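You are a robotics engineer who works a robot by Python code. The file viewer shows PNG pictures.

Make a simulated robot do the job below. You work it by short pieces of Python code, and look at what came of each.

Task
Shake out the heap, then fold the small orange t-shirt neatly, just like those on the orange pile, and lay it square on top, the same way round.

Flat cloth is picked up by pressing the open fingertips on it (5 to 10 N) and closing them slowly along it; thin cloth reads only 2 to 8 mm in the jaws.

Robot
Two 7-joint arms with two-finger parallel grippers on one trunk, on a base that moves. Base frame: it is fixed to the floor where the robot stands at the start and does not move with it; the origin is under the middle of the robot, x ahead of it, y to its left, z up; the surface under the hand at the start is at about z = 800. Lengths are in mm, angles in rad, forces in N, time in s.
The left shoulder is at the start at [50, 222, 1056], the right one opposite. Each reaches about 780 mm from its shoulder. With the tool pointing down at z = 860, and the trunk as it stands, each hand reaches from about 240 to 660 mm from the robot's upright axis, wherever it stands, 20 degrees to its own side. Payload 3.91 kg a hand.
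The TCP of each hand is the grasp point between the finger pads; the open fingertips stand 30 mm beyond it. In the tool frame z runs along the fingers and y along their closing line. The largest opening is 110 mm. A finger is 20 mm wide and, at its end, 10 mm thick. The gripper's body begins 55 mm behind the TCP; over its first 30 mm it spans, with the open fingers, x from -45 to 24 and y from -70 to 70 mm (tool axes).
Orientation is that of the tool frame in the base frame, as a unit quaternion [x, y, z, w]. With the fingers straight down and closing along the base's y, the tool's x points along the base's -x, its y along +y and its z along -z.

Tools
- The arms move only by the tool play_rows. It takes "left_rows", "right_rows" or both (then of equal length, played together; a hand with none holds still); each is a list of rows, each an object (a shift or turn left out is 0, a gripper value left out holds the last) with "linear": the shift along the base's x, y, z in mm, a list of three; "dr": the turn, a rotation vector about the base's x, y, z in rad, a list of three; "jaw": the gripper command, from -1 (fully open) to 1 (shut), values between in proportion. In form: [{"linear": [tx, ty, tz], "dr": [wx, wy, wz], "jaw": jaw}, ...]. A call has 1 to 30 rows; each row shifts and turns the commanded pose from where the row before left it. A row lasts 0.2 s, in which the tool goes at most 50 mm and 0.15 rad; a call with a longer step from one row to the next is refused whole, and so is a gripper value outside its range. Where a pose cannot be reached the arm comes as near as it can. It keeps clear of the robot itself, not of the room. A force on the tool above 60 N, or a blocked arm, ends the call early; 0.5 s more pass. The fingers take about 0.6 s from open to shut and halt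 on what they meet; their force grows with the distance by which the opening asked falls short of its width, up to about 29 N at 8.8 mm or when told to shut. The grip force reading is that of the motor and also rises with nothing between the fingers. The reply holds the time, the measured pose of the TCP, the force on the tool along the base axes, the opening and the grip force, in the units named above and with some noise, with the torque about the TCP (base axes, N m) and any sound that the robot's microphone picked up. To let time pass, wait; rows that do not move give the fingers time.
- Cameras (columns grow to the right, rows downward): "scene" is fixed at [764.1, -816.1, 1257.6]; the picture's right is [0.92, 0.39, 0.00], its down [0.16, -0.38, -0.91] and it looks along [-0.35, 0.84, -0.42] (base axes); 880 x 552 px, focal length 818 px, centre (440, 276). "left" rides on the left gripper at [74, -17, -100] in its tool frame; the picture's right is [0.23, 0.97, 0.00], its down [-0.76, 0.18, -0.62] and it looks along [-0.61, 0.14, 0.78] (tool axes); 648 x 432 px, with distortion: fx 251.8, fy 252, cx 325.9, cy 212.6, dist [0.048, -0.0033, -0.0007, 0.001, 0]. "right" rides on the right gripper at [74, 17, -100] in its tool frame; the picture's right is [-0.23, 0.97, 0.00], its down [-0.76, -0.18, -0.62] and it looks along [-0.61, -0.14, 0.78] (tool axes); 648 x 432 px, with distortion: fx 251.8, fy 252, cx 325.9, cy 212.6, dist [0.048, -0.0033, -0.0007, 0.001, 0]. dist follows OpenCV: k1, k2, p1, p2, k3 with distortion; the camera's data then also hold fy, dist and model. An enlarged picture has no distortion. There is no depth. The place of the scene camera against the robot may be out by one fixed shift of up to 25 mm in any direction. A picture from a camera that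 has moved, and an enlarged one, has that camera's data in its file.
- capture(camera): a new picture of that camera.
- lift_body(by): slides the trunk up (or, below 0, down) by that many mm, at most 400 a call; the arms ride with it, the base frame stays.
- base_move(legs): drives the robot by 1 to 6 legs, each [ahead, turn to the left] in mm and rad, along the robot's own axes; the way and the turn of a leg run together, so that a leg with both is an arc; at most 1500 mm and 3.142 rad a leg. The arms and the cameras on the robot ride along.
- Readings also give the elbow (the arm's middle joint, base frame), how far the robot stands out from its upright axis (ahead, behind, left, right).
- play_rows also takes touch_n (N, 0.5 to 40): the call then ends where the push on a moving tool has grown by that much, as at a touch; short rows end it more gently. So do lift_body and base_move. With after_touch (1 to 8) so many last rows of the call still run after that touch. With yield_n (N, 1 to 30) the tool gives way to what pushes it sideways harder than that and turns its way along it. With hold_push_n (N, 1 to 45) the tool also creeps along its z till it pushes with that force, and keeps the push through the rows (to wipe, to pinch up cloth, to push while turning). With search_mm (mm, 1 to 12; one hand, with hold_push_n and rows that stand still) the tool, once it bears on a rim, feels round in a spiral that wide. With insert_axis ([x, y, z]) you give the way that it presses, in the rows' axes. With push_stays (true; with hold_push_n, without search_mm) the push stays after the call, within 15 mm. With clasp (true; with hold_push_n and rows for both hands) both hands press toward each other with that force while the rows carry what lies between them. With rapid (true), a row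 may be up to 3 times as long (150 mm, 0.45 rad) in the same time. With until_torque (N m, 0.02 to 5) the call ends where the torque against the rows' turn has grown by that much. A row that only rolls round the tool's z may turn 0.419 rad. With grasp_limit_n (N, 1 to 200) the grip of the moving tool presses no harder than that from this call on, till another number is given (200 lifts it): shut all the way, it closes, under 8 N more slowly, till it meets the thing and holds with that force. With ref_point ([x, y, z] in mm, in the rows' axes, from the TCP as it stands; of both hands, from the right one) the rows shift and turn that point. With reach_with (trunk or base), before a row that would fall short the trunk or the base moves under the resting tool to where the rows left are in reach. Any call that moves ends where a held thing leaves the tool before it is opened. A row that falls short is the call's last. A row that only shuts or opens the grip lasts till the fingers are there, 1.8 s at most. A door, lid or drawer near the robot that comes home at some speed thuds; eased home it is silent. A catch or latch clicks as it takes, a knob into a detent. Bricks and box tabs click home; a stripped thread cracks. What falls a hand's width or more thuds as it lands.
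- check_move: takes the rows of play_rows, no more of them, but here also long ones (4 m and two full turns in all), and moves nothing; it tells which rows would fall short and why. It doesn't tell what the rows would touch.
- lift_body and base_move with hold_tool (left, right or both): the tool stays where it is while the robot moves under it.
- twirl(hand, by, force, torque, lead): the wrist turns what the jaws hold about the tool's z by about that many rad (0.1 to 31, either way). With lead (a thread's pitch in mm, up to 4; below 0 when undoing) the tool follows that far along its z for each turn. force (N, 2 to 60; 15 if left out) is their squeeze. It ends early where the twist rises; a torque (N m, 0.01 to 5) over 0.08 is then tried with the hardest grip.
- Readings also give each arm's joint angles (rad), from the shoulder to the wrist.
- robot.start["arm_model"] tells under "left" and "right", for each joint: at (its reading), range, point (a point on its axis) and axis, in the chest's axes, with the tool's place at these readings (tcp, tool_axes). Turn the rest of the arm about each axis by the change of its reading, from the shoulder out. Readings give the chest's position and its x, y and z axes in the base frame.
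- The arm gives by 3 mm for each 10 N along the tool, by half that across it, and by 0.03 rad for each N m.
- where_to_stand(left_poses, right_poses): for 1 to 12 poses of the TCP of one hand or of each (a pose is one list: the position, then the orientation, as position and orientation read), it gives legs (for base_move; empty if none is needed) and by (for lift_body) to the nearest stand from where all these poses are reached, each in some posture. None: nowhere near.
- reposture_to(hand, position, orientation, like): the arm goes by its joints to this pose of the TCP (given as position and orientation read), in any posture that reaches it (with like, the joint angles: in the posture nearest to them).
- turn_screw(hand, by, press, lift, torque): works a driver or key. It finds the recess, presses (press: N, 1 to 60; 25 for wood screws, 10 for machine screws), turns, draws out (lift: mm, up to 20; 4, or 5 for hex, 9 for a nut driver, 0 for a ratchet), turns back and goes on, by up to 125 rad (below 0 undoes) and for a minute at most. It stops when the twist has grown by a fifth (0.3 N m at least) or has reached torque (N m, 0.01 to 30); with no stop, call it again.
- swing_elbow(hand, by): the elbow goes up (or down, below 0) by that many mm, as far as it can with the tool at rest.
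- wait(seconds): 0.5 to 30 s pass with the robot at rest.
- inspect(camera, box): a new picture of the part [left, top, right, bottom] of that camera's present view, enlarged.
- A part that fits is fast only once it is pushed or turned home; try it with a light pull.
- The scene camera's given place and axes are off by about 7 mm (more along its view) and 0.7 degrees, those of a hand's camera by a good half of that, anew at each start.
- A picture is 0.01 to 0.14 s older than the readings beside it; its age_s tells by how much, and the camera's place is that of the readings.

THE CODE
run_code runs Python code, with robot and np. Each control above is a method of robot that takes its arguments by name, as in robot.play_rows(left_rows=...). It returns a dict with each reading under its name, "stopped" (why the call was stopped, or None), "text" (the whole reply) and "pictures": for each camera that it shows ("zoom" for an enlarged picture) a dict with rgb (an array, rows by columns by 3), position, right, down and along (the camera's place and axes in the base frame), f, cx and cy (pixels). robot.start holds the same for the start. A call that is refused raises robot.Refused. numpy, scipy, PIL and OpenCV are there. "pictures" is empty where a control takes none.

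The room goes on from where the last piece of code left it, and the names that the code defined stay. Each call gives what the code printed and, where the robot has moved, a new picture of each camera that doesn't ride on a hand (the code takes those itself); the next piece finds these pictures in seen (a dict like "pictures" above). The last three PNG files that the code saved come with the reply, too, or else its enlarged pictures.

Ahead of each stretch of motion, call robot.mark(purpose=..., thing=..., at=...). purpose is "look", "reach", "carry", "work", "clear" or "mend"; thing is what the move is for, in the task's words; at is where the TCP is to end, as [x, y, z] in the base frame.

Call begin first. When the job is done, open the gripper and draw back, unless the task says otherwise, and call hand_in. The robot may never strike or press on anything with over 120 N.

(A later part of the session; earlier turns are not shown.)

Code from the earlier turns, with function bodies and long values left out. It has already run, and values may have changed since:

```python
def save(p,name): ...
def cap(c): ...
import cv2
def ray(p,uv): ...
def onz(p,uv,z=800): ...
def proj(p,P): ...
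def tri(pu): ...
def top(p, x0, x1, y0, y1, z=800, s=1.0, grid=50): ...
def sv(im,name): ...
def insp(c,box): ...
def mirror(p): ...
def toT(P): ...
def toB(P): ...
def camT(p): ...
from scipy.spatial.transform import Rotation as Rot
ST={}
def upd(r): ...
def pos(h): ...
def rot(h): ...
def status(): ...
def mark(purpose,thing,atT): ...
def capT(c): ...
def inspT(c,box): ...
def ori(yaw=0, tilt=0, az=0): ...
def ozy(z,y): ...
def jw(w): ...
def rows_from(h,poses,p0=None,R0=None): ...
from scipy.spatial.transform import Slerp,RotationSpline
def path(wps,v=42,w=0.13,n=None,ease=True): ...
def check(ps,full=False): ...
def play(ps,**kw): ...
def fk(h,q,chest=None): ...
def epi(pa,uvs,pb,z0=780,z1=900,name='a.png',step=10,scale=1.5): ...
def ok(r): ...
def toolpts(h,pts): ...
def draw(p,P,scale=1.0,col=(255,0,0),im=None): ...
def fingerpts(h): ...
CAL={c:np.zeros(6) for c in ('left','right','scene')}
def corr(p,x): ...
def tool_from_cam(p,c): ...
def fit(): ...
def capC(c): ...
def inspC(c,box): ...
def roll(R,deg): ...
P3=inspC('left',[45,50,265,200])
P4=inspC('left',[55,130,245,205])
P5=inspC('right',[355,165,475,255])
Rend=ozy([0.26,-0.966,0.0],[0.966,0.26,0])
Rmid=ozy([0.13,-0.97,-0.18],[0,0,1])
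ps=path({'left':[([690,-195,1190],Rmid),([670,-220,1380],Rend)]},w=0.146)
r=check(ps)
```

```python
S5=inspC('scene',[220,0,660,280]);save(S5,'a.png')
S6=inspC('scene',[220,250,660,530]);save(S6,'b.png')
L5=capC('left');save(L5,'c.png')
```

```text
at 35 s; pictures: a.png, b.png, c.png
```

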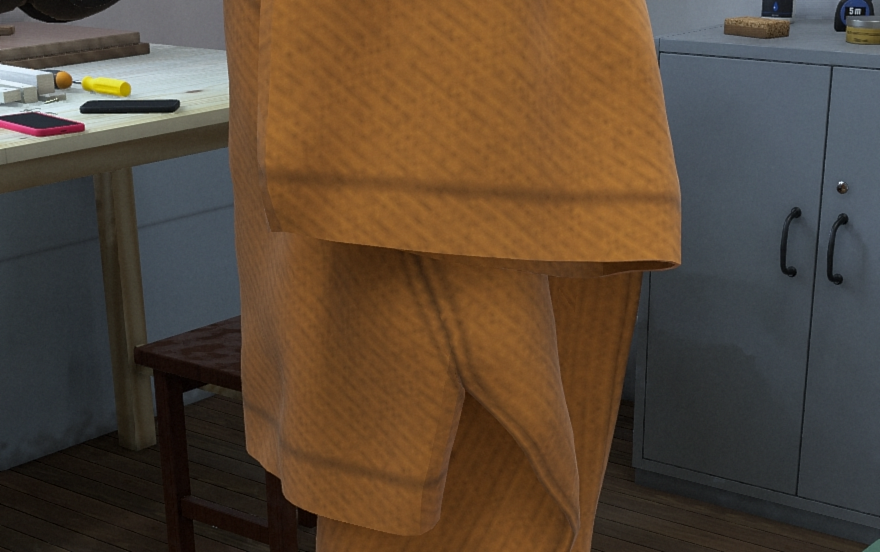

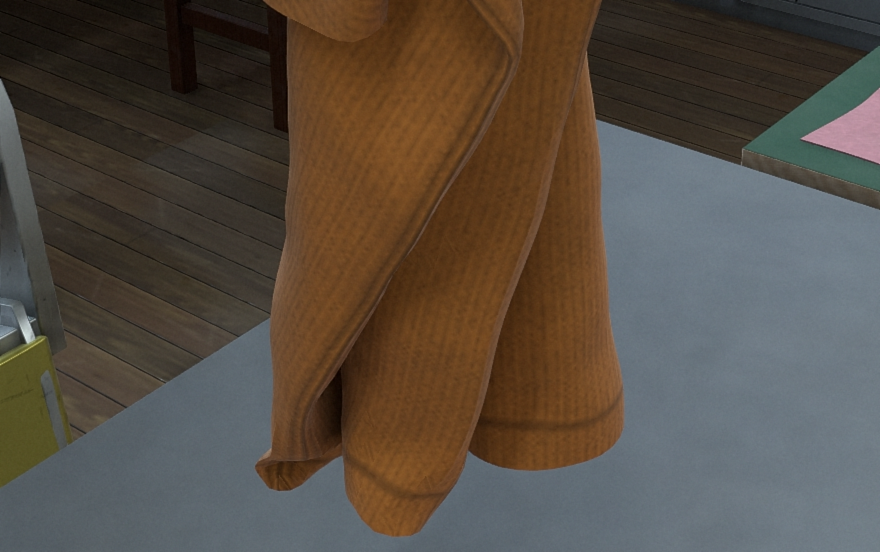

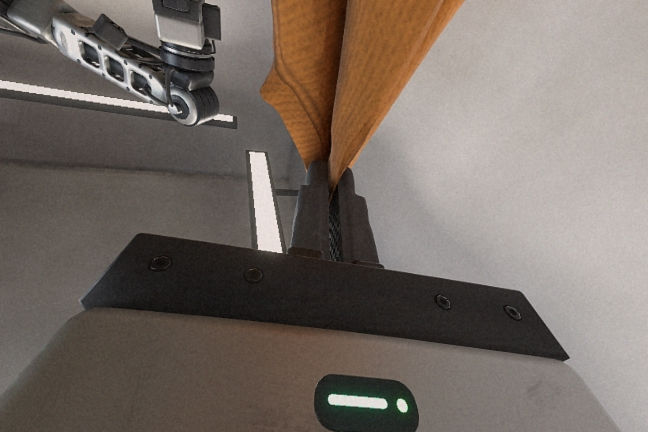

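```python
R6=inspC('right',[440,45,648,240]);save(R6,'a.png')
Sf=capC('scene')
```

```text
at 37 s; pictures: a.png
```

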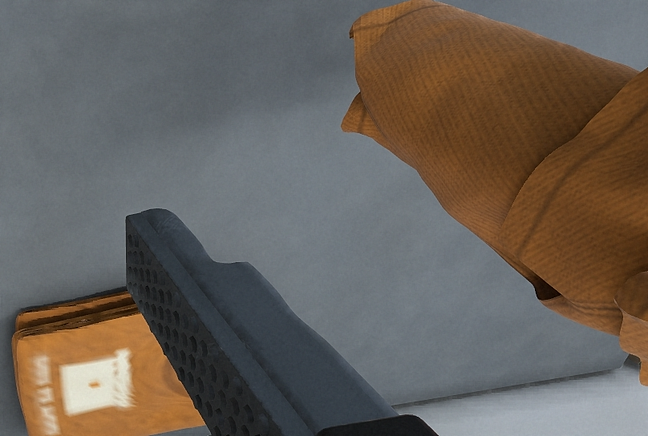

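```python
Rv=ozy([0.15,0.97,-0.12],[0.97,-0.15,0]);print(np.round(Rv,2))
ps=path({'right':[([635,-440,1265],Rv)]},w=0.146)
r=check(ps)
if ok(r):
    mark('reach','shoulder of the small orange t-shirt',[635,-440,1265])
    play(ps);status()
    R7=capC('right');save(R7,'a.png')
```

```text
[[ 0.   1.   0.1]
 [ 0.1 -0.1  1. ]
 [ 1.  -0.  -0.1]]
check 16 rows: every row is in reach
["right joints allow a turn about the tool's z of: [5.236, -1.571]"]
left pos [ 669.9 -219.7 1380.6] z [0.26, -0.97, 0.0] y [0.97, 0.26, -0.0] F [ 1.5 -2.8  1.8] w 3.2 gf 12.9 q [2.51, 0.85, -2.24, 1.92, 0.73, 0.47, 1.4] elb [ 418.  168. 1391.]
right pos [ 634.  -439.5 1264.5] z [0.16, 0.98, -0.12] y [0.99, -0.16, -0.0] F [ 0.4 -0.2  0.8] w 110.2 gf 0.0 q [-0.48, 1.97, 0.46, 1.98, 0.3, 0.85, -1.7] elb [ 353. -760. 1332.]
t 40.7 base [ 230.3 -267.2] -0.001 chest [ 232.8 -266.  1230.1] stopped None
at 41 s; pictures: scene, a.png
```

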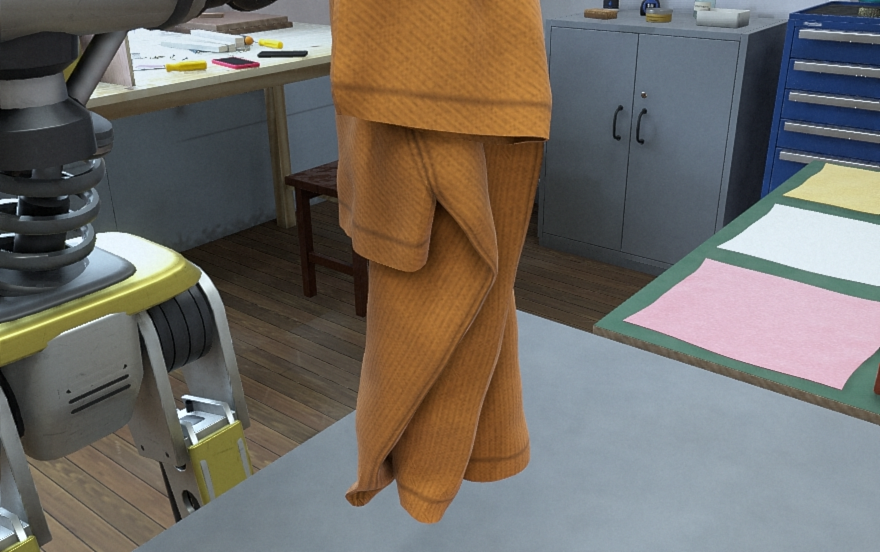

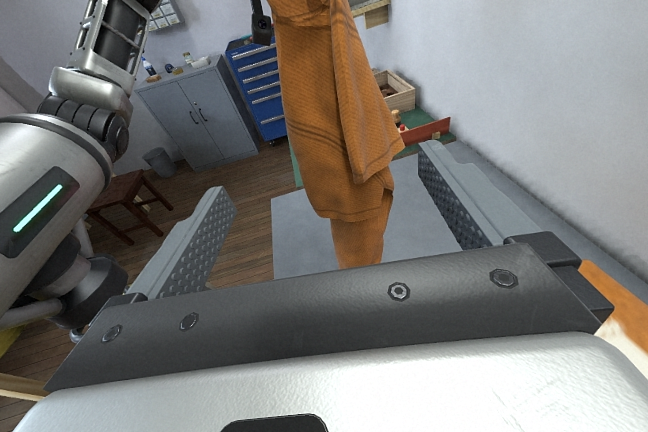

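```python
upd(robot.wait(seconds=2))
R8=inspC('right',[200,0,480,187]);save(R8,'a.png')
R9=inspC('right',[260,0,420,107]);save(R9,'b.png')
L6=inspC('left',[200,0,500,200]);save(L6,'c.png')
Sf=capC('scene')
```

```text
at 43 s; pictures: scene, a.png, b.png, c.png
```

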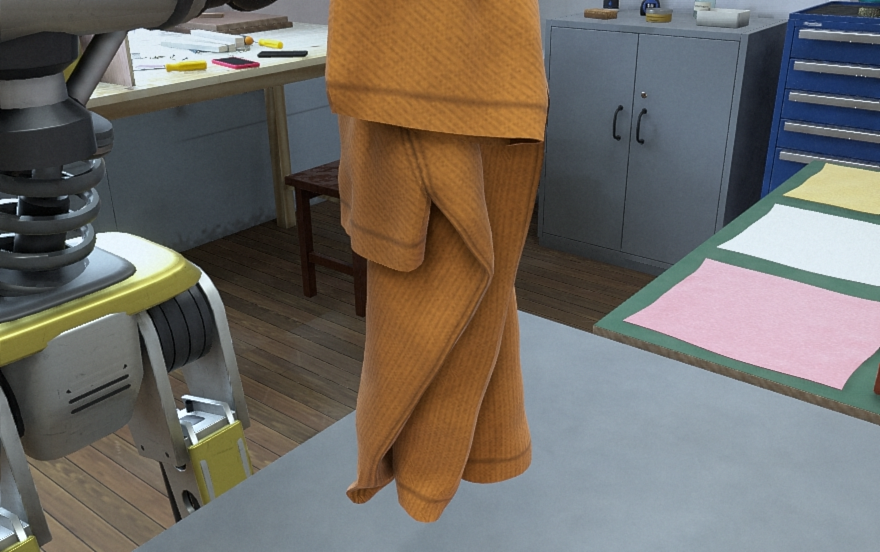

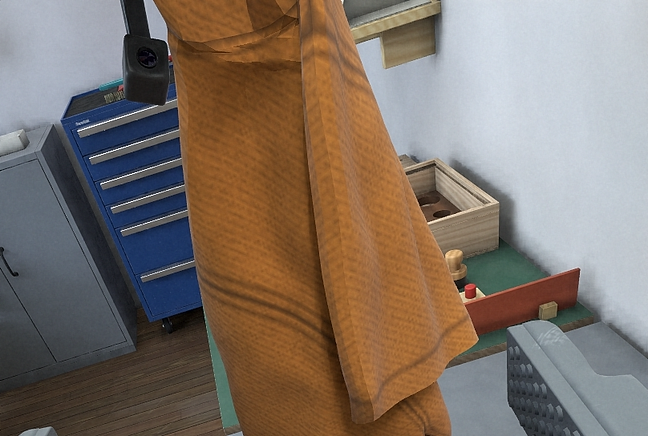

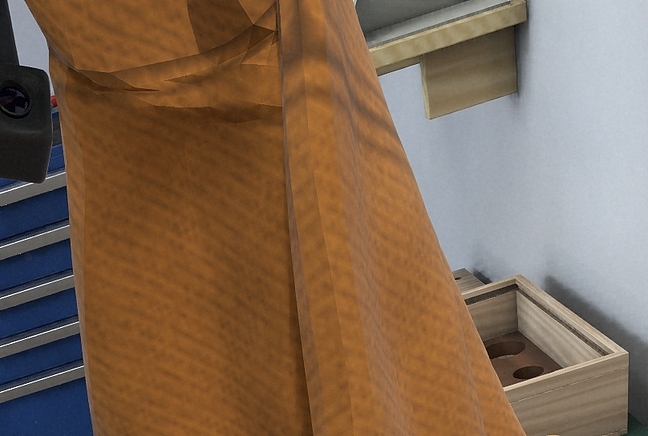

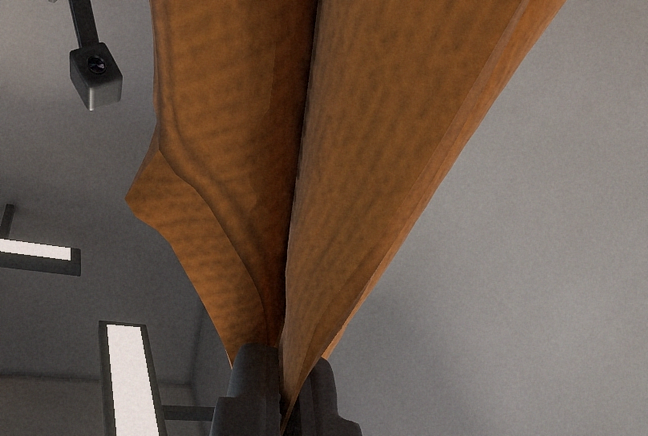

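```python
S7=inspC('scene',[300,0,580,176]);save(S7,'a.png')
c1,e1=tri([(R8,(356,421)),(Sf,(331,113))]);print(c1,e1)
c2,e2=tri([(R8,(479,342)),(Sf,(545,140))]);print(c2,e2)
print('sleeve2 lower corner',tri([(Sf,(420,271)),(corr(R7['raw'],CAL['right']),(381,215))]))
tipL=toolpts('left',[(0,0,25)])[0];print(tipL)
def near_line(p,uv,a,b):
    d=ray(p,uv)[0];o=np.array(p['position']);u=b-a
    t=np.linalg.lstsq(np.c_[d,-u],a-o,rcond=None)[0]
    return o+d*t[0],a+u*t[1]
print(near_line(R9,(283,55),tipL,c1),near_line(R9,(310,400),tipL,c1),near_line(R9,(392,125),tipL,c2))
print(onz(R9,(283,55),1320),onz(R9,(283,55),1300))
```

```text
[ 671.7 -314.4 1169.3] [1.5, 1.5]
[ 753.  -263.9 1157.8] [0.6, 0.6]
sleeve2 lower corner (array([ 704.5, -295.6, 1090.2]), [1.9, 1.9])
[ 676.5 -243.8 1380.6]
(array([ 686.2, -268.8, 1311.8]), array([ 674.9, -266.9, 1311.4])) (array([ 675.3, -287.4, 1250.8]), array([ 673.6, -287.2, 1250.7])) (array([ 710.8, -252.6, 1290.9]), array([ 707.7, -252. , 1289.7]))
[[ 676.1 -327.3 1320. ]] [[ 700.6 -185.5 1300. ]]
at 43 s; pictures: a.png
```

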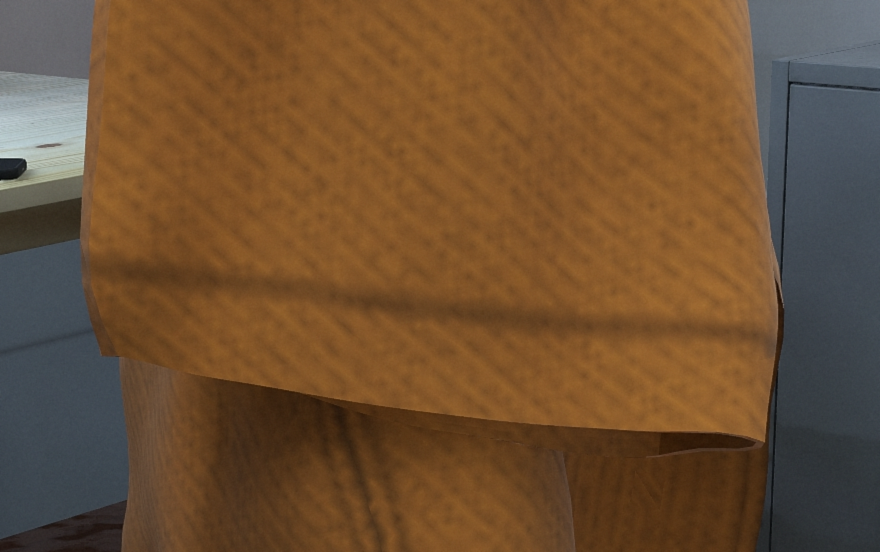

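```python
def azel(az,el):
    a,e=np.radians(az),np.radians(el);return np.array([np.cos(a)*np.cos(e),np.sin(a)*np.cos(e),np.sin(e)])
def ori_up(az,el,rl=0):
    # fingers toward azimuth az, elevation el, camera on top, rolled by rl about the fingers
    return roll(ozy(azel(az,el),azel(az-90,0)),rl)
Rs=ori_up(52,-22);print(np.round(Rs,2))
Psh=np.array([685,-275,1308.])
Ppre=Psh-85*Rs[:,2]
ps=path({'right':[(Ppre,Rs,jw(50))]},w=0.12)
r=check(ps)
if ok(r):
    mark('reach','shoulder of the small orange t-shirt',Psh)
    play(ps);status()
    R10=capC('right');save(R10,'a.png')
    uv=proj(R10,Psh)[0];print(uv)
    R11=inspC('right',[uv[0]-120,uv[1]-80,uv[0]+120,uv[1]+80]);save(R11,'b.png')
```

```text
[[ 0.2  0.8  0.6]
 [ 0.3 -0.6  0.7]
 [ 0.9 -0.  -0.4]]
check 6 rows: every row is in reach
["right joints allow a turn about the tool's z of: [4.363, -3.316]"]
left pos [ 669.8 -220.5 1380.5] z [0.26, -0.97, -0.0] y [0.97, 0.26, -0.0] F [ 0.1 -2.4  2.9] w 3.2 gf 12.7 q [2.52, 0.85, -2.24, 1.92, 0.73, 0.47, 1.4] elb [ 417.  168. 1394.]
right pos [ 637.1 -336.7 1339.4] z [0.57, 0.73, -0.37] y [0.79, -0.62, -0.0] F [ 1.7 -1.6  0.8] w 49.7 gf 0.1 q [-0.04, 2.54, 0.47, 2.18, 0.52, 0.2, -1.17] elb [ 310. -650. 1480.]
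t 44.3 base [ 230.3 -267.2] -0.001 chest [ 233.1 -266.2 1231.5] stopped None
[319.6 141.9]
at 45 s; pictures: scene, a.png, b.png
```

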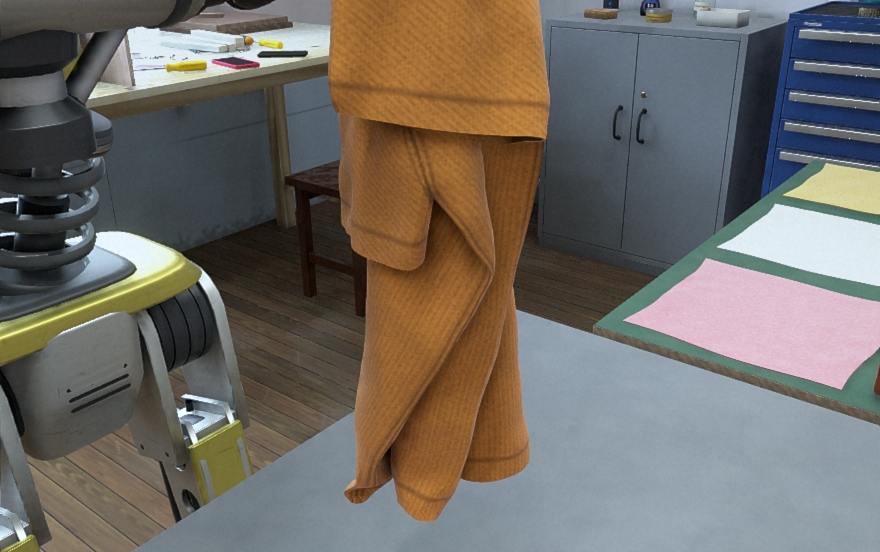

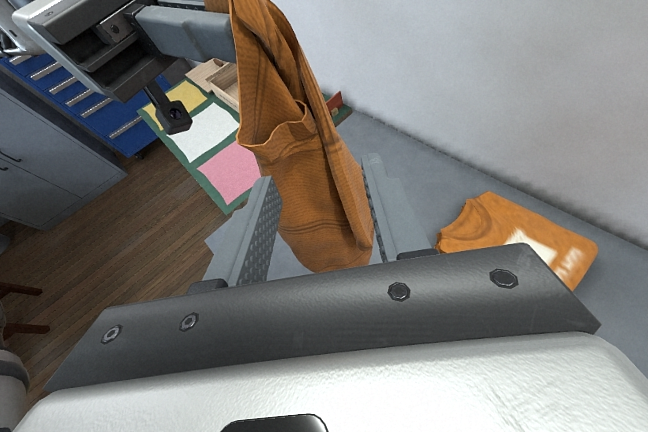

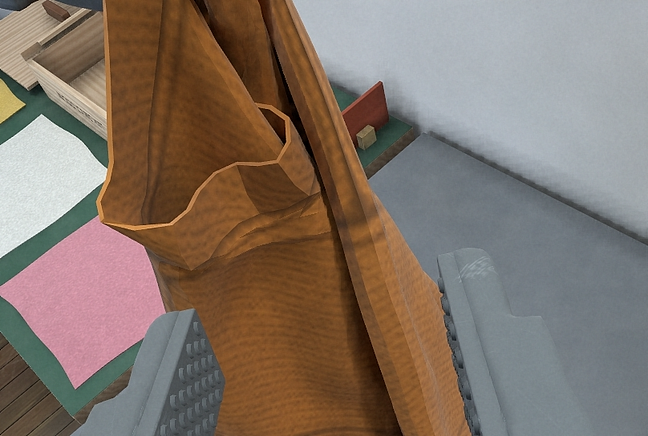

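```python
R12=inspC('right',[260,85,390,200]);save(R12,'b.png')
print('shoulder',tri([(R9,(290,58)),(R11,(345,225))]))
print('neck pt',tri([(R11,(101,220)),(R8,(170,8))]),tri([(R11,(101,220)),(L6,(127,198))]))
def epid(pa,uvs,pb,d0,d1,step,name='a.png',scale=1.5):
    im=cv2.resize(np.asarray(pb['rgb']).astype(np.uint8),None,fx=scale,fy=scale,interpolation=cv2.INTER_CUBIC)
    cols=[(255,0,0),(0,255,0),(0,128,255),(255,255,0),(255,0,255),(0,255,255),(255,255,255)]
    for k,uv in enumerate(uvs):
        d=ray(pa,uv)[0];o=pa['position']
        for y in range(d0,d1+1,step):
            P=o+d*(y-o[1])/d[1];q=proj(pb,P)[0]*scale
            cv2.circle(im,(int(q[0]),int(q[1])),2,cols[k%7],-1)
            if y%20==0: cv2.putText(im,str(y),(int(q[0])+3,int(q[1])-3),cv2.FONT_HERSHEY_SIMPLEX,.35,cols[k%7],1)
    sv(im,name)
epid(R9,[(283,58),(275,35),(275,112),(195,105),(290,200),(310,400),(392,125)],R11,-320,-220,10)
```

```text
shoulder (array([ 684. , -286.3, 1313.3]), [0.4, 0.4])
neck pt (array([ 641.9, -242.2, 1326.6]), [2.3, 2.3]) (array([ 635.9, -268. , 1345.6]), [0.2, 0.2])
at 45 s; pictures: b.png, a.png
```

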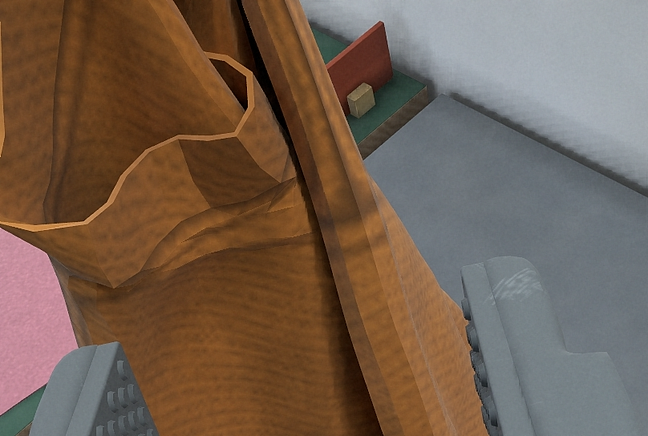

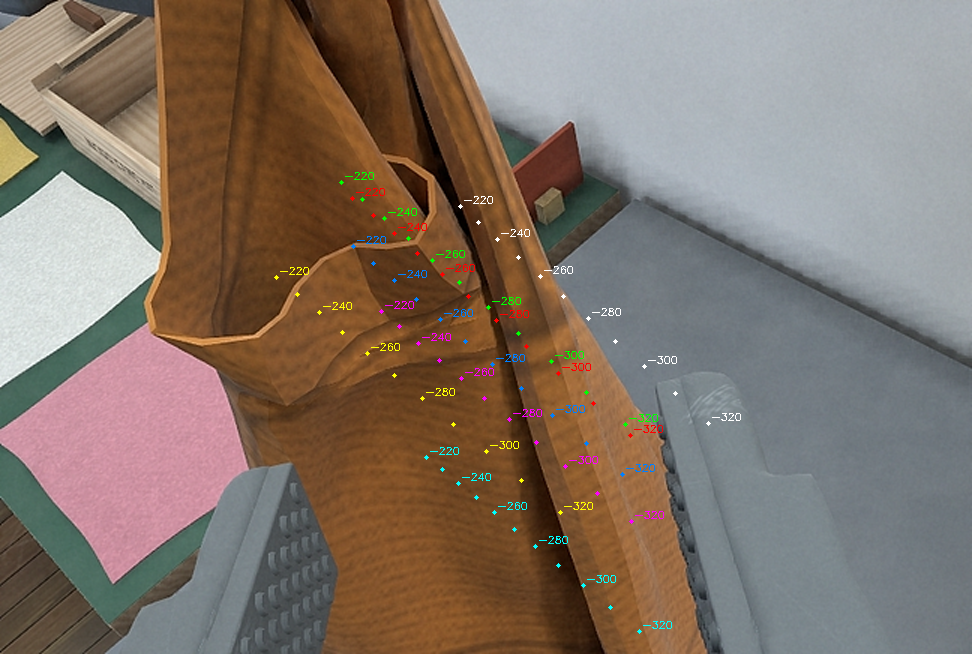

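```python
Rs=ori_up(42,-22)
Esh=np.array([683,-285,1311.])
Psh=Esh+Rs[:,1]*14-Rs[:,2]*4
ps=path({'right':[(Psh-42*Rs[:,2],Rs,jw(34))]},v=25,w=0.1)
r=check(ps)
if ok(r):
    play(ps);status()
    R13=inspC('right',[240,100,420,220])
    w=ST['right_grip_width']/2
    im=draw(R13,toolpts('right',[(sx*10,-w-t,z) for sx in (1,-1) for t in (0,10) for z in (30,46,72)]),1.5);im=draw(R13,[Esh],1.5,(0,255,0),im);sv(im,'a.png')
```

```text
check 3 rows: every row is in reach
["right joints allow a turn about the tool's z of: [2.094, -4.189]"]
left pos [ 670.  -220.2 1381. ] z [0.26, -0.97, -0.01] y [0.97, 0.26, -0.0] F [ 1.1 -2.9  2.5] w 3.2 gf 12.1 q [2.52, 0.84, -2.25, 1.92, 0.73, 0.47, 1.41] elb [ 417.  167. 1394.]
right pos [ 660.1 -323.8 1328.3] z [0.69, 0.62, -0.37] y [0.67, -0.74, -0.0] F [ 1.1 -0.9 -0.1] w 33.5 gf 0.0 q [-0.56, 2.3, 1.1, 2.19, -1.74, 0.52, 0.97] elb [ 400. -701. 1404.]
t 48.2 base [ 230.3 -267.2] -0.001 chest [ 232.8 -266.1 1230.5] stopped None
at 48 s; pictures: scene, a.png
```

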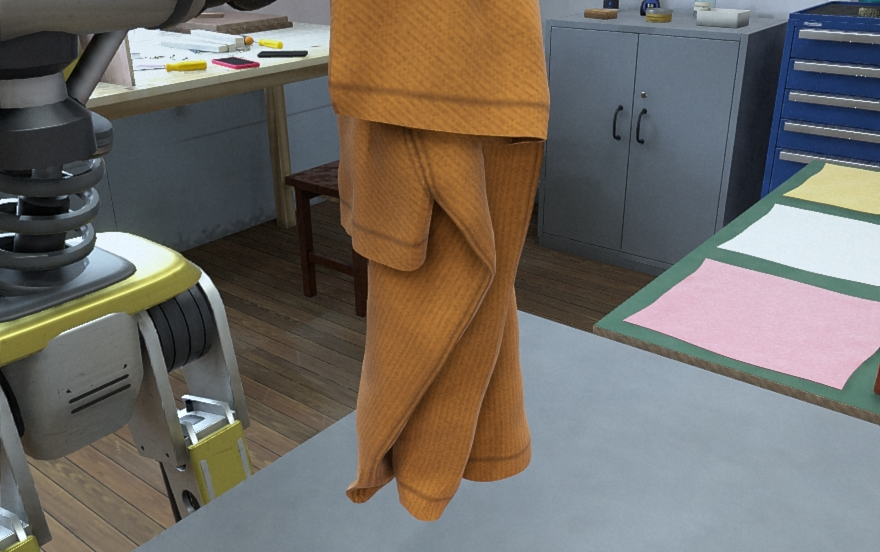

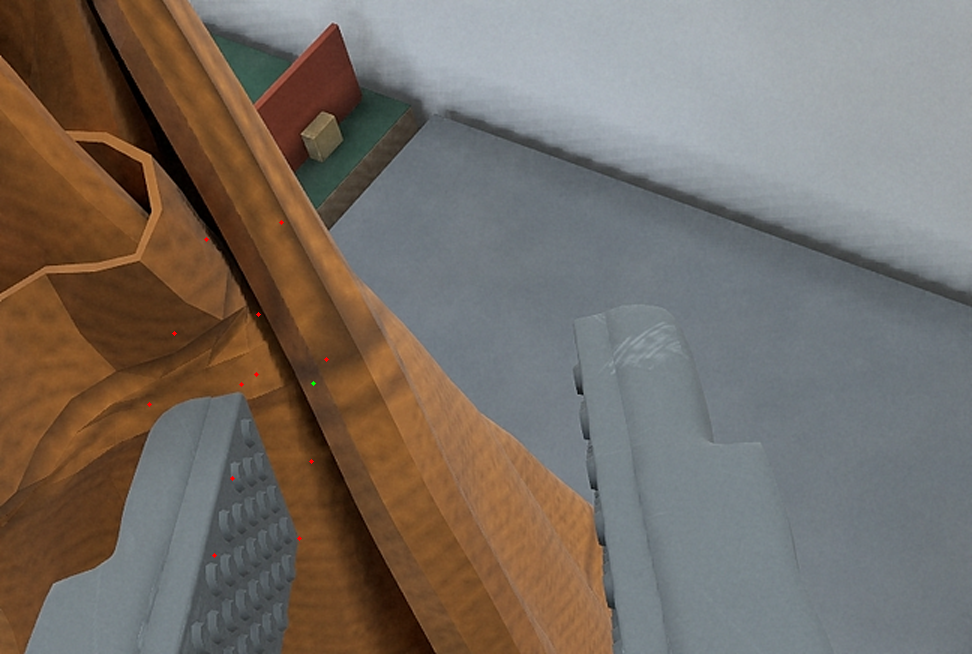

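```python
Rs2=rot('right');Psh2=Psh-Rs2[:,1]*2.2
ps={'right':[(Psh2-34*Rs2[:,2],Rs2),(Psh2-22*Rs2[:,2],Rs2),(Psh2-10*Rs2[:,2],Rs2),(Psh2,Rs2),(Psh2,Rs2,jw(16)),(Psh2,Rs2,1),(Psh2,Rs2,1)]}
play(ps);status()
R14=inspC('right',[220,80,460,240]);save(R14,'a.png')
L7=inspC('left',[150,0,500,233]);save(L7,'b.png')
```

```text
["right joints allow a turn about the tool's z of: [2.094, -4.363]"]
left pos [ 670.  -220.1 1381. ] z [0.26, -0.97, -0.0] y [0.97, 0.26, -0.0] F [ 0.6 -2.9  1.9] w 3.2 gf 11.9 q [2.52, 0.84, -2.25, 1.92, 0.73, 0.47, 1.41] elb [ 417.  167. 1394.]
right pos [ 688.7 -296.8 1312.7] z [0.69, 0.62, -0.37] y [0.67, -0.74, -0.0] F [ 0.8 -0.2  0.5] w 1.8 gf 28.5 q [-0.66, 2.42, 1.11, 2.11, -1.9, 0.48, 1.1] elb [ 432. -673. 1410.]
t 50.5 base [ 230.3 -267.2] -0.001 chest [ 232.9 -266.  1230.5] stopped None
at 52 s; pictures: scene, a.png, b.png
```

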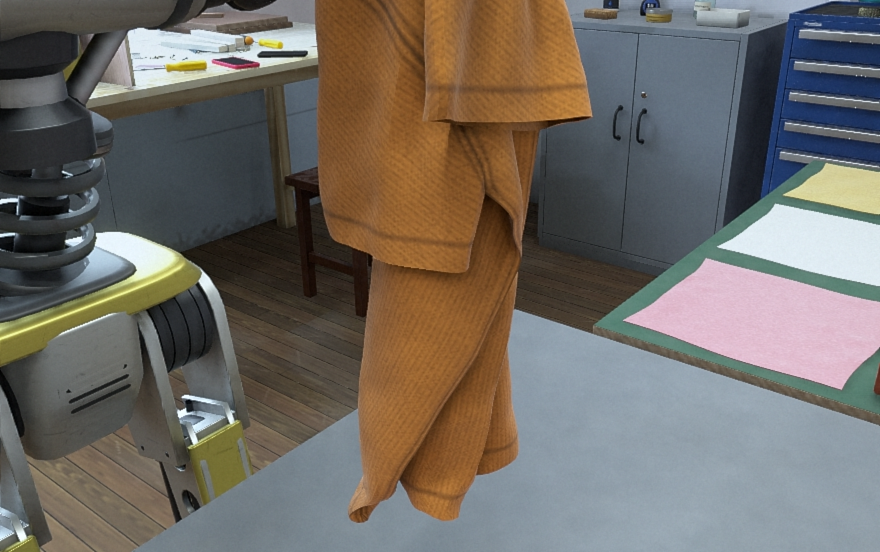

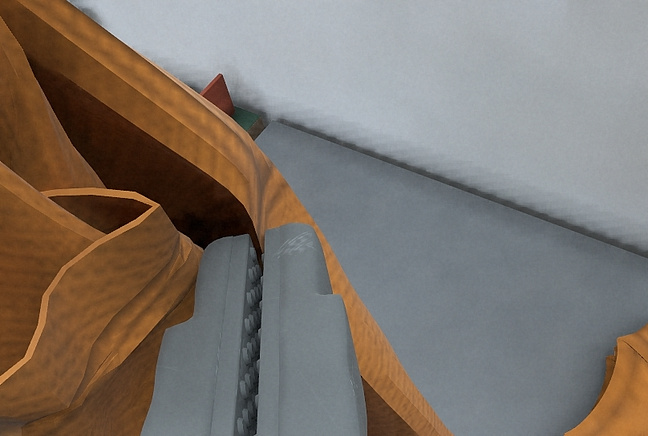

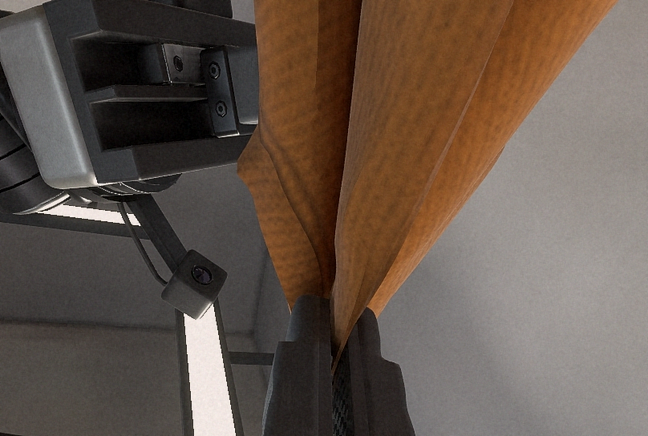

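```python
R15=inspC('right',[280,135,370,205])
sv(draw(R15,toolpts('right',[(10,0,z) for z in (30,25,20,15,10,5,0)]),1.5),'a.png')
```

```text
at 52 s; pictures: a.png
```

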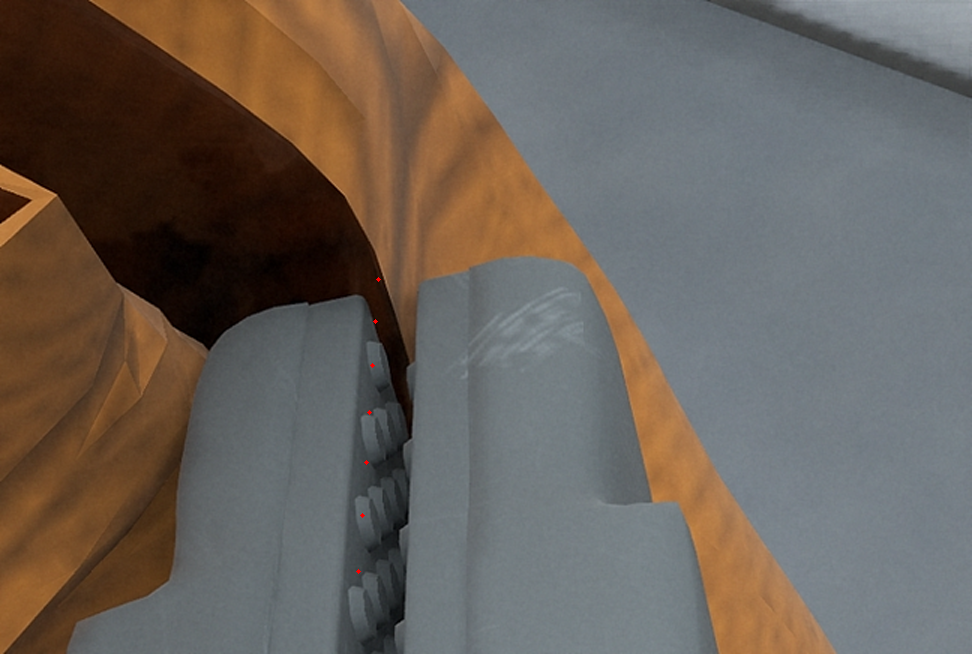

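```python
Rr=rot('right');p=pos('right')
play({'right':[(p-8*Rr[:,2],Rr),(p-15*Rr[:,2],Rr),(p-15*Rr[:,2],Rr)]});status()
R16=inspC('right',[220,80,460,240]);save(R16,'a.png')
R17=inspC('right',[280,135,370,205]);save(R17,'b.png')
```

```text
["right joints allow a turn about the tool's z of: [2.094, -4.363]"]
left pos [ 670.  -220.2 1381.1] z [0.26, -0.97, -0.01] y [0.97, 0.26, -0.0] F [ 1.  -2.5  2.7] w 3.2 gf 12.4 q [2.52, 0.84, -2.25, 1.92, 0.73, 0.47, 1.41] elb [ 417.  167. 1394.]
right pos [ 678.1 -306.2 1318.5] z [0.69, 0.62, -0.37] y [0.67, -0.74, -0.0] F [ 0.7 -0.6 -0.3] w 1.8 gf 29.0 q [-0.62, 2.38, 1.1, 2.14, -1.84, 0.49, 1.06] elb [ 420. -683. 1410.]
t 52.3 base [ 230.3 -267.2] -0.001 chest [ 232.8 -266.1 1230.5] stopped None
at 54 s; pictures: scene, a.png, b.png
```

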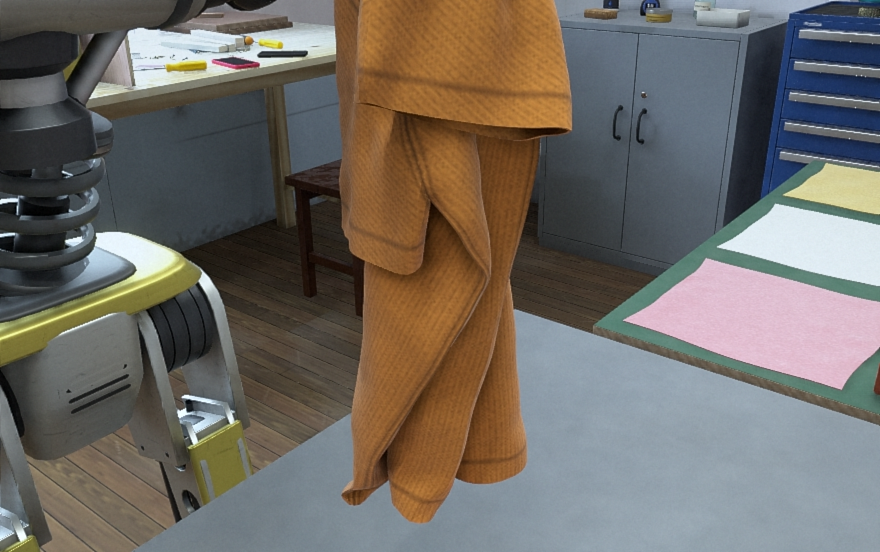

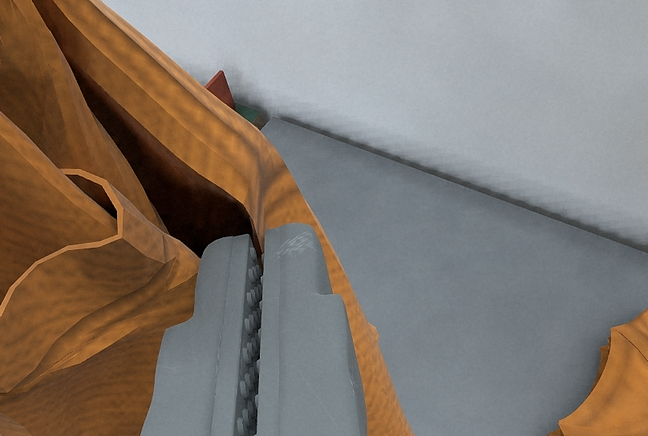

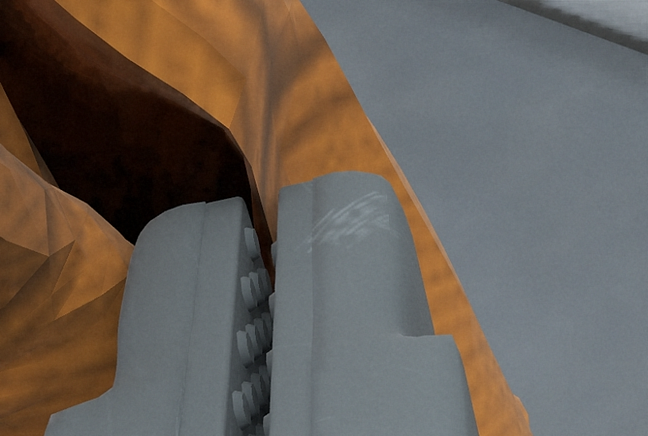

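```python
Rr=rot('right');p=pos('right');d=np.array([-0.35,-0.85,-0.39])
F0l,F0r=toT(ST['left_ft_force']),toT(ST['right_ft_force'])
play({'right':[(p+d*s,Rr) for s in (3,6,9,12,15,15,15,15)]},touch_n=5);status()
print('dF left',toT(ST['left_ft_force'])-F0l,'dF right',toT(ST['right_ft_force'])-F0r)
R16=inspC('right',[160,0,460,200]);save(R16,'a.png')
R17=inspC('right',[280,135,370,205]);save(R17,'b.png')
```

```text
["right joints allow a turn about the tool's z of: [2.094, -4.538]"]
left pos [ 670.  -220.1 1381. ] z [0.26, -0.97, -0.0] y [0.97, 0.26, -0.0] F [ 1.2 -2.9  2.5] w 3.2 gf 12.1 q [2.52, 0.84, -2.25, 1.92, 0.72, 0.47, 1.41] elb [ 417.  167. 1394.]
right pos [ 672.6 -318.5 1312.7] z [0.69, 0.62, -0.37] y [0.67, -0.74, -0.0] F [0.4 0.  1. ] w 1.8 gf 29.2 q [-0.61, 2.33, 1.08, 2.18, -1.85, 0.49, 1.04] elb [ 413. -694. 1403.]
t 56.8 base [ 230.3 -267.2] -0.001 chest [ 232.9 -266.1 1230.5] stopped None
dF left [ 0.2 -0.4 -0.2] dF right [-0.3  0.7  1.3]
at 57 s; pictures: scene, a.png, b.png
```

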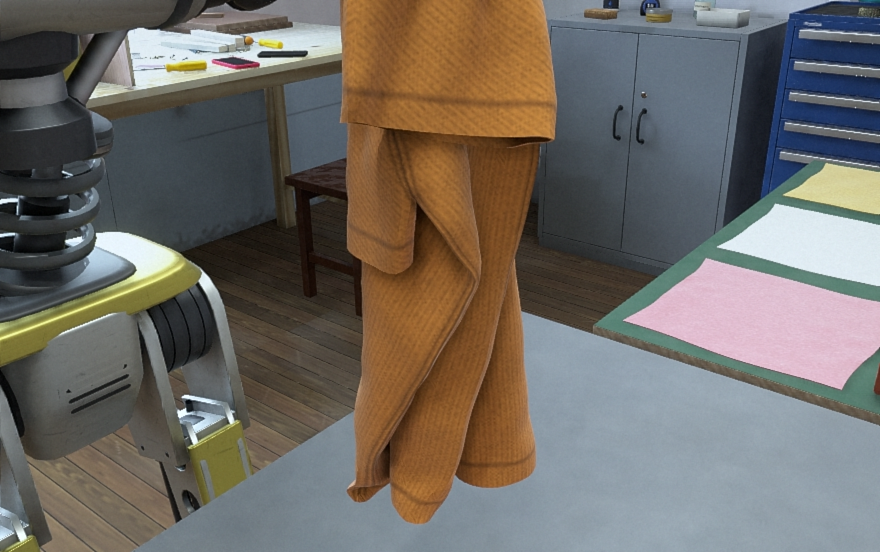

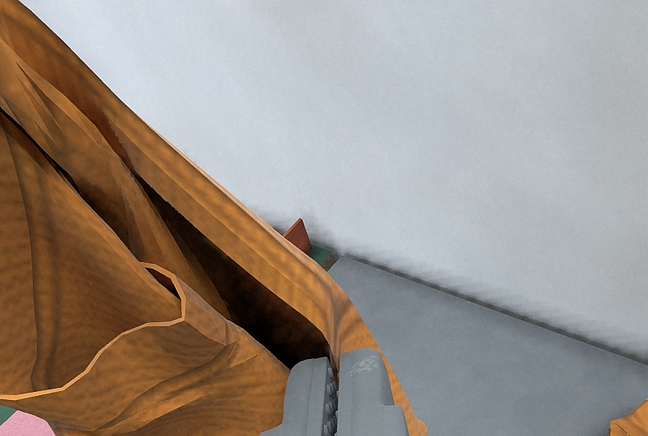

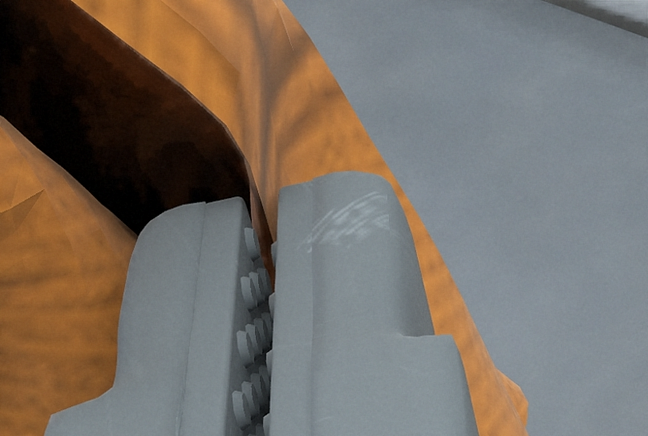

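```python
Rr=rot('right');p=pos('right');d=toolpts('right',[(0,0,30)])[0]-toolpts('left',[(0,0,25)])[0];print(np.linalg.norm(d));d/=np.linalg.norm(d)
play({'right':[(p+d*s,Rr) for s in (3,6,9,12,12,12,12)]},touch_n=5);status()
print('dF left',toT(ST['left_ft_force'])-F0l,'dF right',toT(ST['right_ft_force'])-F0r)
R16=inspC('right',[160,0,460,200]);save(R16,'a.png')
R17=inspC('right',[280,135,370,205]);save(R17,'b.png')
```

```text
98.25052536584772
["right joints allow a turn about the tool's z of: [2.094, -4.887]"]
left pos [ 670.1 -220.3 1380.8] z [0.26, -0.97, -0.01] y [0.97, 0.26, -0.0] F [ 1.5 -3.2  1.6] w 3.2 gf 12.5 q [2.52, 0.84, -2.25, 1.92, 0.72, 0.47, 1.41] elb [ 417.  167. 1394.]
right pos [ 675.  -325.4 1303.3] z [0.69, 0.62, -0.37] y [0.67, -0.74, -0.0] F [0.6 0.2 1.6] w 1.8 gf 28.7 q [-0.63, 2.3, 1.07, 2.19, -1.88, 0.48, 1.04] elb [ 412. -699. 1396.]
t 58.6 base [ 230.3 -267.2] -0.001 chest [ 232.9 -266.  1230.5] stopped None
dF left [ 0.5 -0.7 -1.1] dF right [-0.1  0.8  1.9]
at 59 s; pictures: scene, a.png, b.png
```

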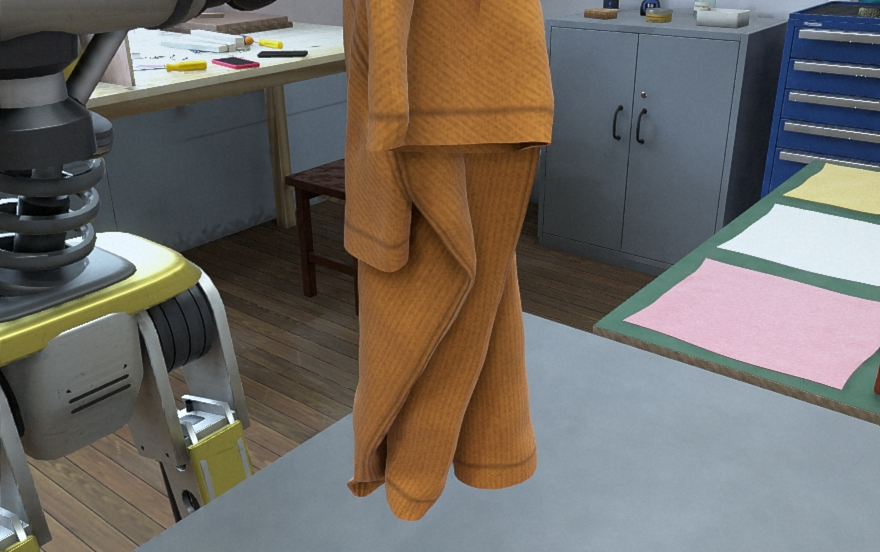

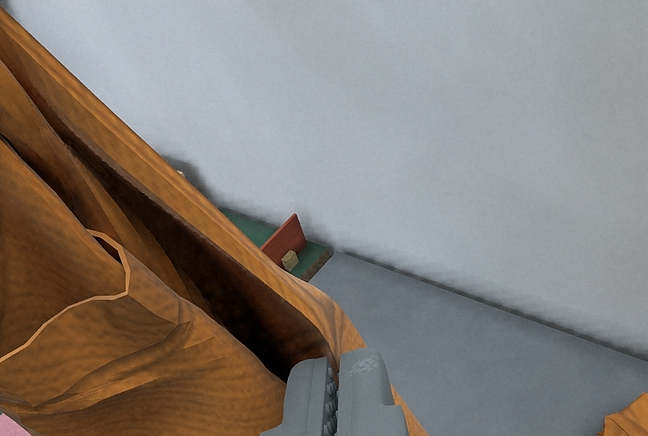

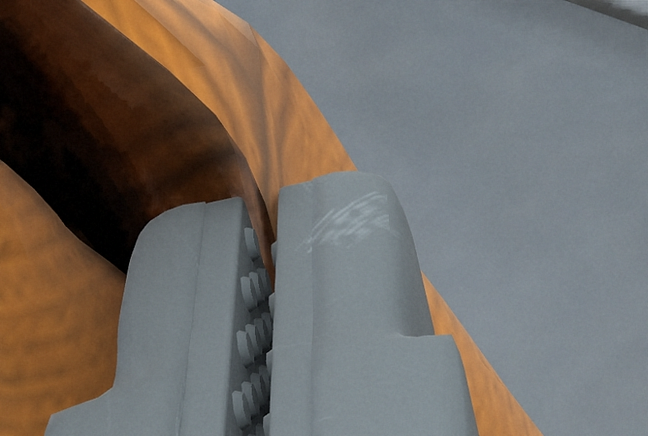

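```python
Rl=rot('left');pl=pos('left');Rr=rot('right');pr=pos('right')
Rl_end=ori_up(-90,-20)
Rl_mid=ozy(azel(-82,-10),[0,0,1])
Rr_end=ori_up(90,-50)
mark('reach','other shoulder of the small orange t-shirt',[660,-110,1190])
Rr1=Slerp([0,1],Rot.from_matrix([Rr,Rr_end]))(0.1).as_matrix()
Rr2=Slerp([0,1],Rot.from_matrix([Rr,Rr_end]))(0.7).as_matrix()
ps=path({'left':[(pl-70*Rl[:,2],roll(Rl,15),jw(50)),([655,-110,1300],Rl_mid,jw(50)),([660,-110,1190],Rl_end,jw(50))],
         'right':[(pr+[0,-3,22],Rr1),([665,-345,1385],Rr2),([660,-350,1400],Rr_end)]},w=0.146)
ps['left']=[(pl,Rl,jw(40))]+ps['left'];ps['right']=[(pr+[0,3,6],Rr)]+ps['right']
r=check(ps)
if ok(r):
    play(ps);status()
    upd(robot.wait(seconds=1.5))
    L8=capC('left');save(L8,'a.png')
```

```text
check 25 rows: every row is in reach
["left joints allow a turn about the tool's z of: [1.745, -4.712]", "right joints allow a turn about the tool's z of: [3.665, -2.443]"]
left pos [ 659.6 -109.8 1190.1] z [0.0, -0.94, -0.34] y [-1.0, -0.0, -0.0] F [ 1.6 -2.6  2.6] w 50.4 gf 0.1 q [1.77, 1.18, -1.74, 1.81, -0.35, 0.98, -1.32] elb [ 415.  222. 1254.]
right pos [ 659.7 -350.6 1399.4] z [0.0, 0.64, -0.77] y [1.0, -0.0, 0.0] F [ 0.4 -1.1 -1. ] w 1.8 gf 29.4 q [-0.82, 2.54, 1.47, 1.29, -0.56, 1.51, -0.68] elb [ 470. -641. 1405.]
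t 64.0 base [ 230.3 -267.2] -0.001 chest [ 232.9 -266.  1230.8] stopped None
at 66 s; pictures: scene, a.png
```

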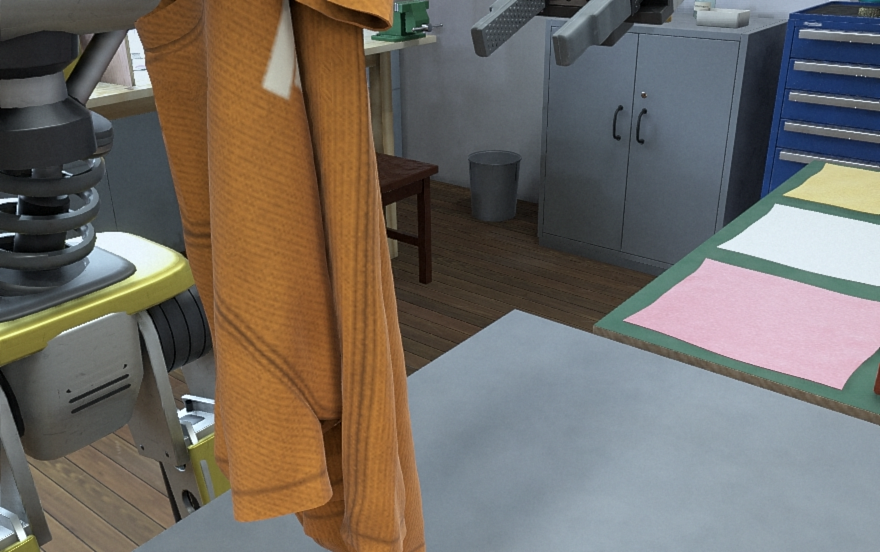

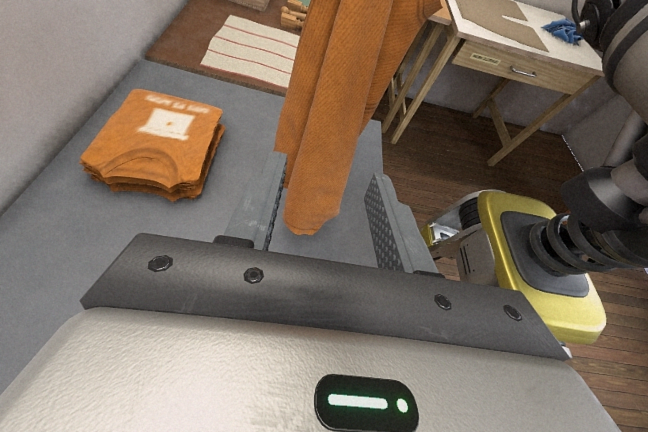

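```python
S8=inspC('scene',[40,0,500,290]);save(S8,'a.png')
L9=inspC('left',[240,0,500,173]);save(L9,'b.png')
R18=capC('right');save(R18,'c.png')
Sf=capC('scene')
```

```text
at 66 s; pictures: a.png, b.png, c.png
```

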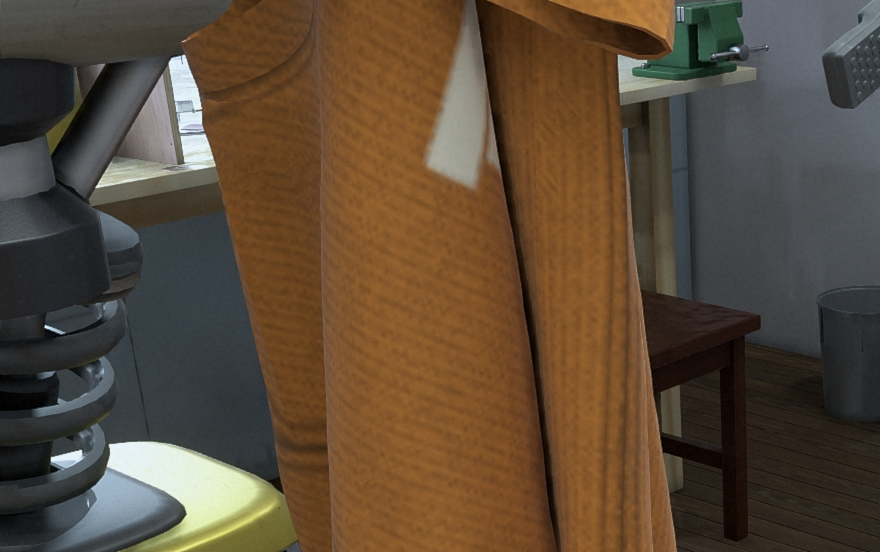

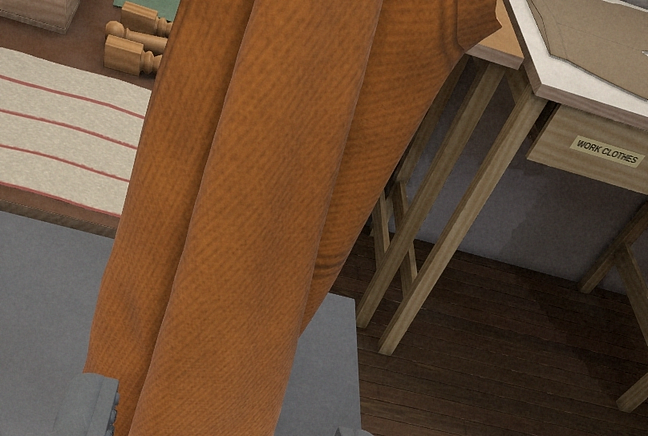

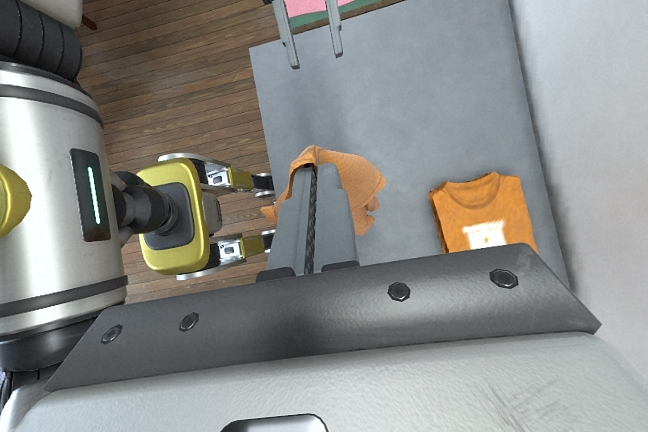

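```python
print('neck',tri([(S8,(182,42)),(L9,(500,27))]),tri([(S8,(182,42)),(L9,(500,27)),(R18,(261,209))]))
print('shoulder',tri([(S8,(279,447)),(L9,(312,273))]))
print('collar seam',tri([(S8,(202,97)),(L9,(463,55))]))
print(toolpts('right',[(0,0,30)]))
R19=inspC('right',[230,120,410,260]);save(R19,'a.png')
R20=inspC('right',[120,120,330,300]);save(R20,'b.png')
print('feet',onz(R18,[(272,178),(272,196),(275,232),(225,170),(225,260)],0))
```

```text
neck (array([ 571.6, -346.1, 1205.7]), [2.7, 2.7]) (array([ 564.6, -333.9, 1208.1]), [8.7, 10.6, 12.3])
shoulder (array([ 599.6, -345.5, 1093.8]), [9.0, 9.0])
collar seam (array([ 579.8, -348.1, 1193.2]), [2.7, 2.7])
[[ 659.8 -331.4 1376.4]]
feet [[ 180.4  -24.6    0. ]
 [ 159.8 -135.5    0. ]
 [ 138.3 -360.5    0. ]
 [-115.8   87.6    0. ]
 [-218.2 -478.2    0. ]]
at 66 s; pictures: a.png, b.png
```

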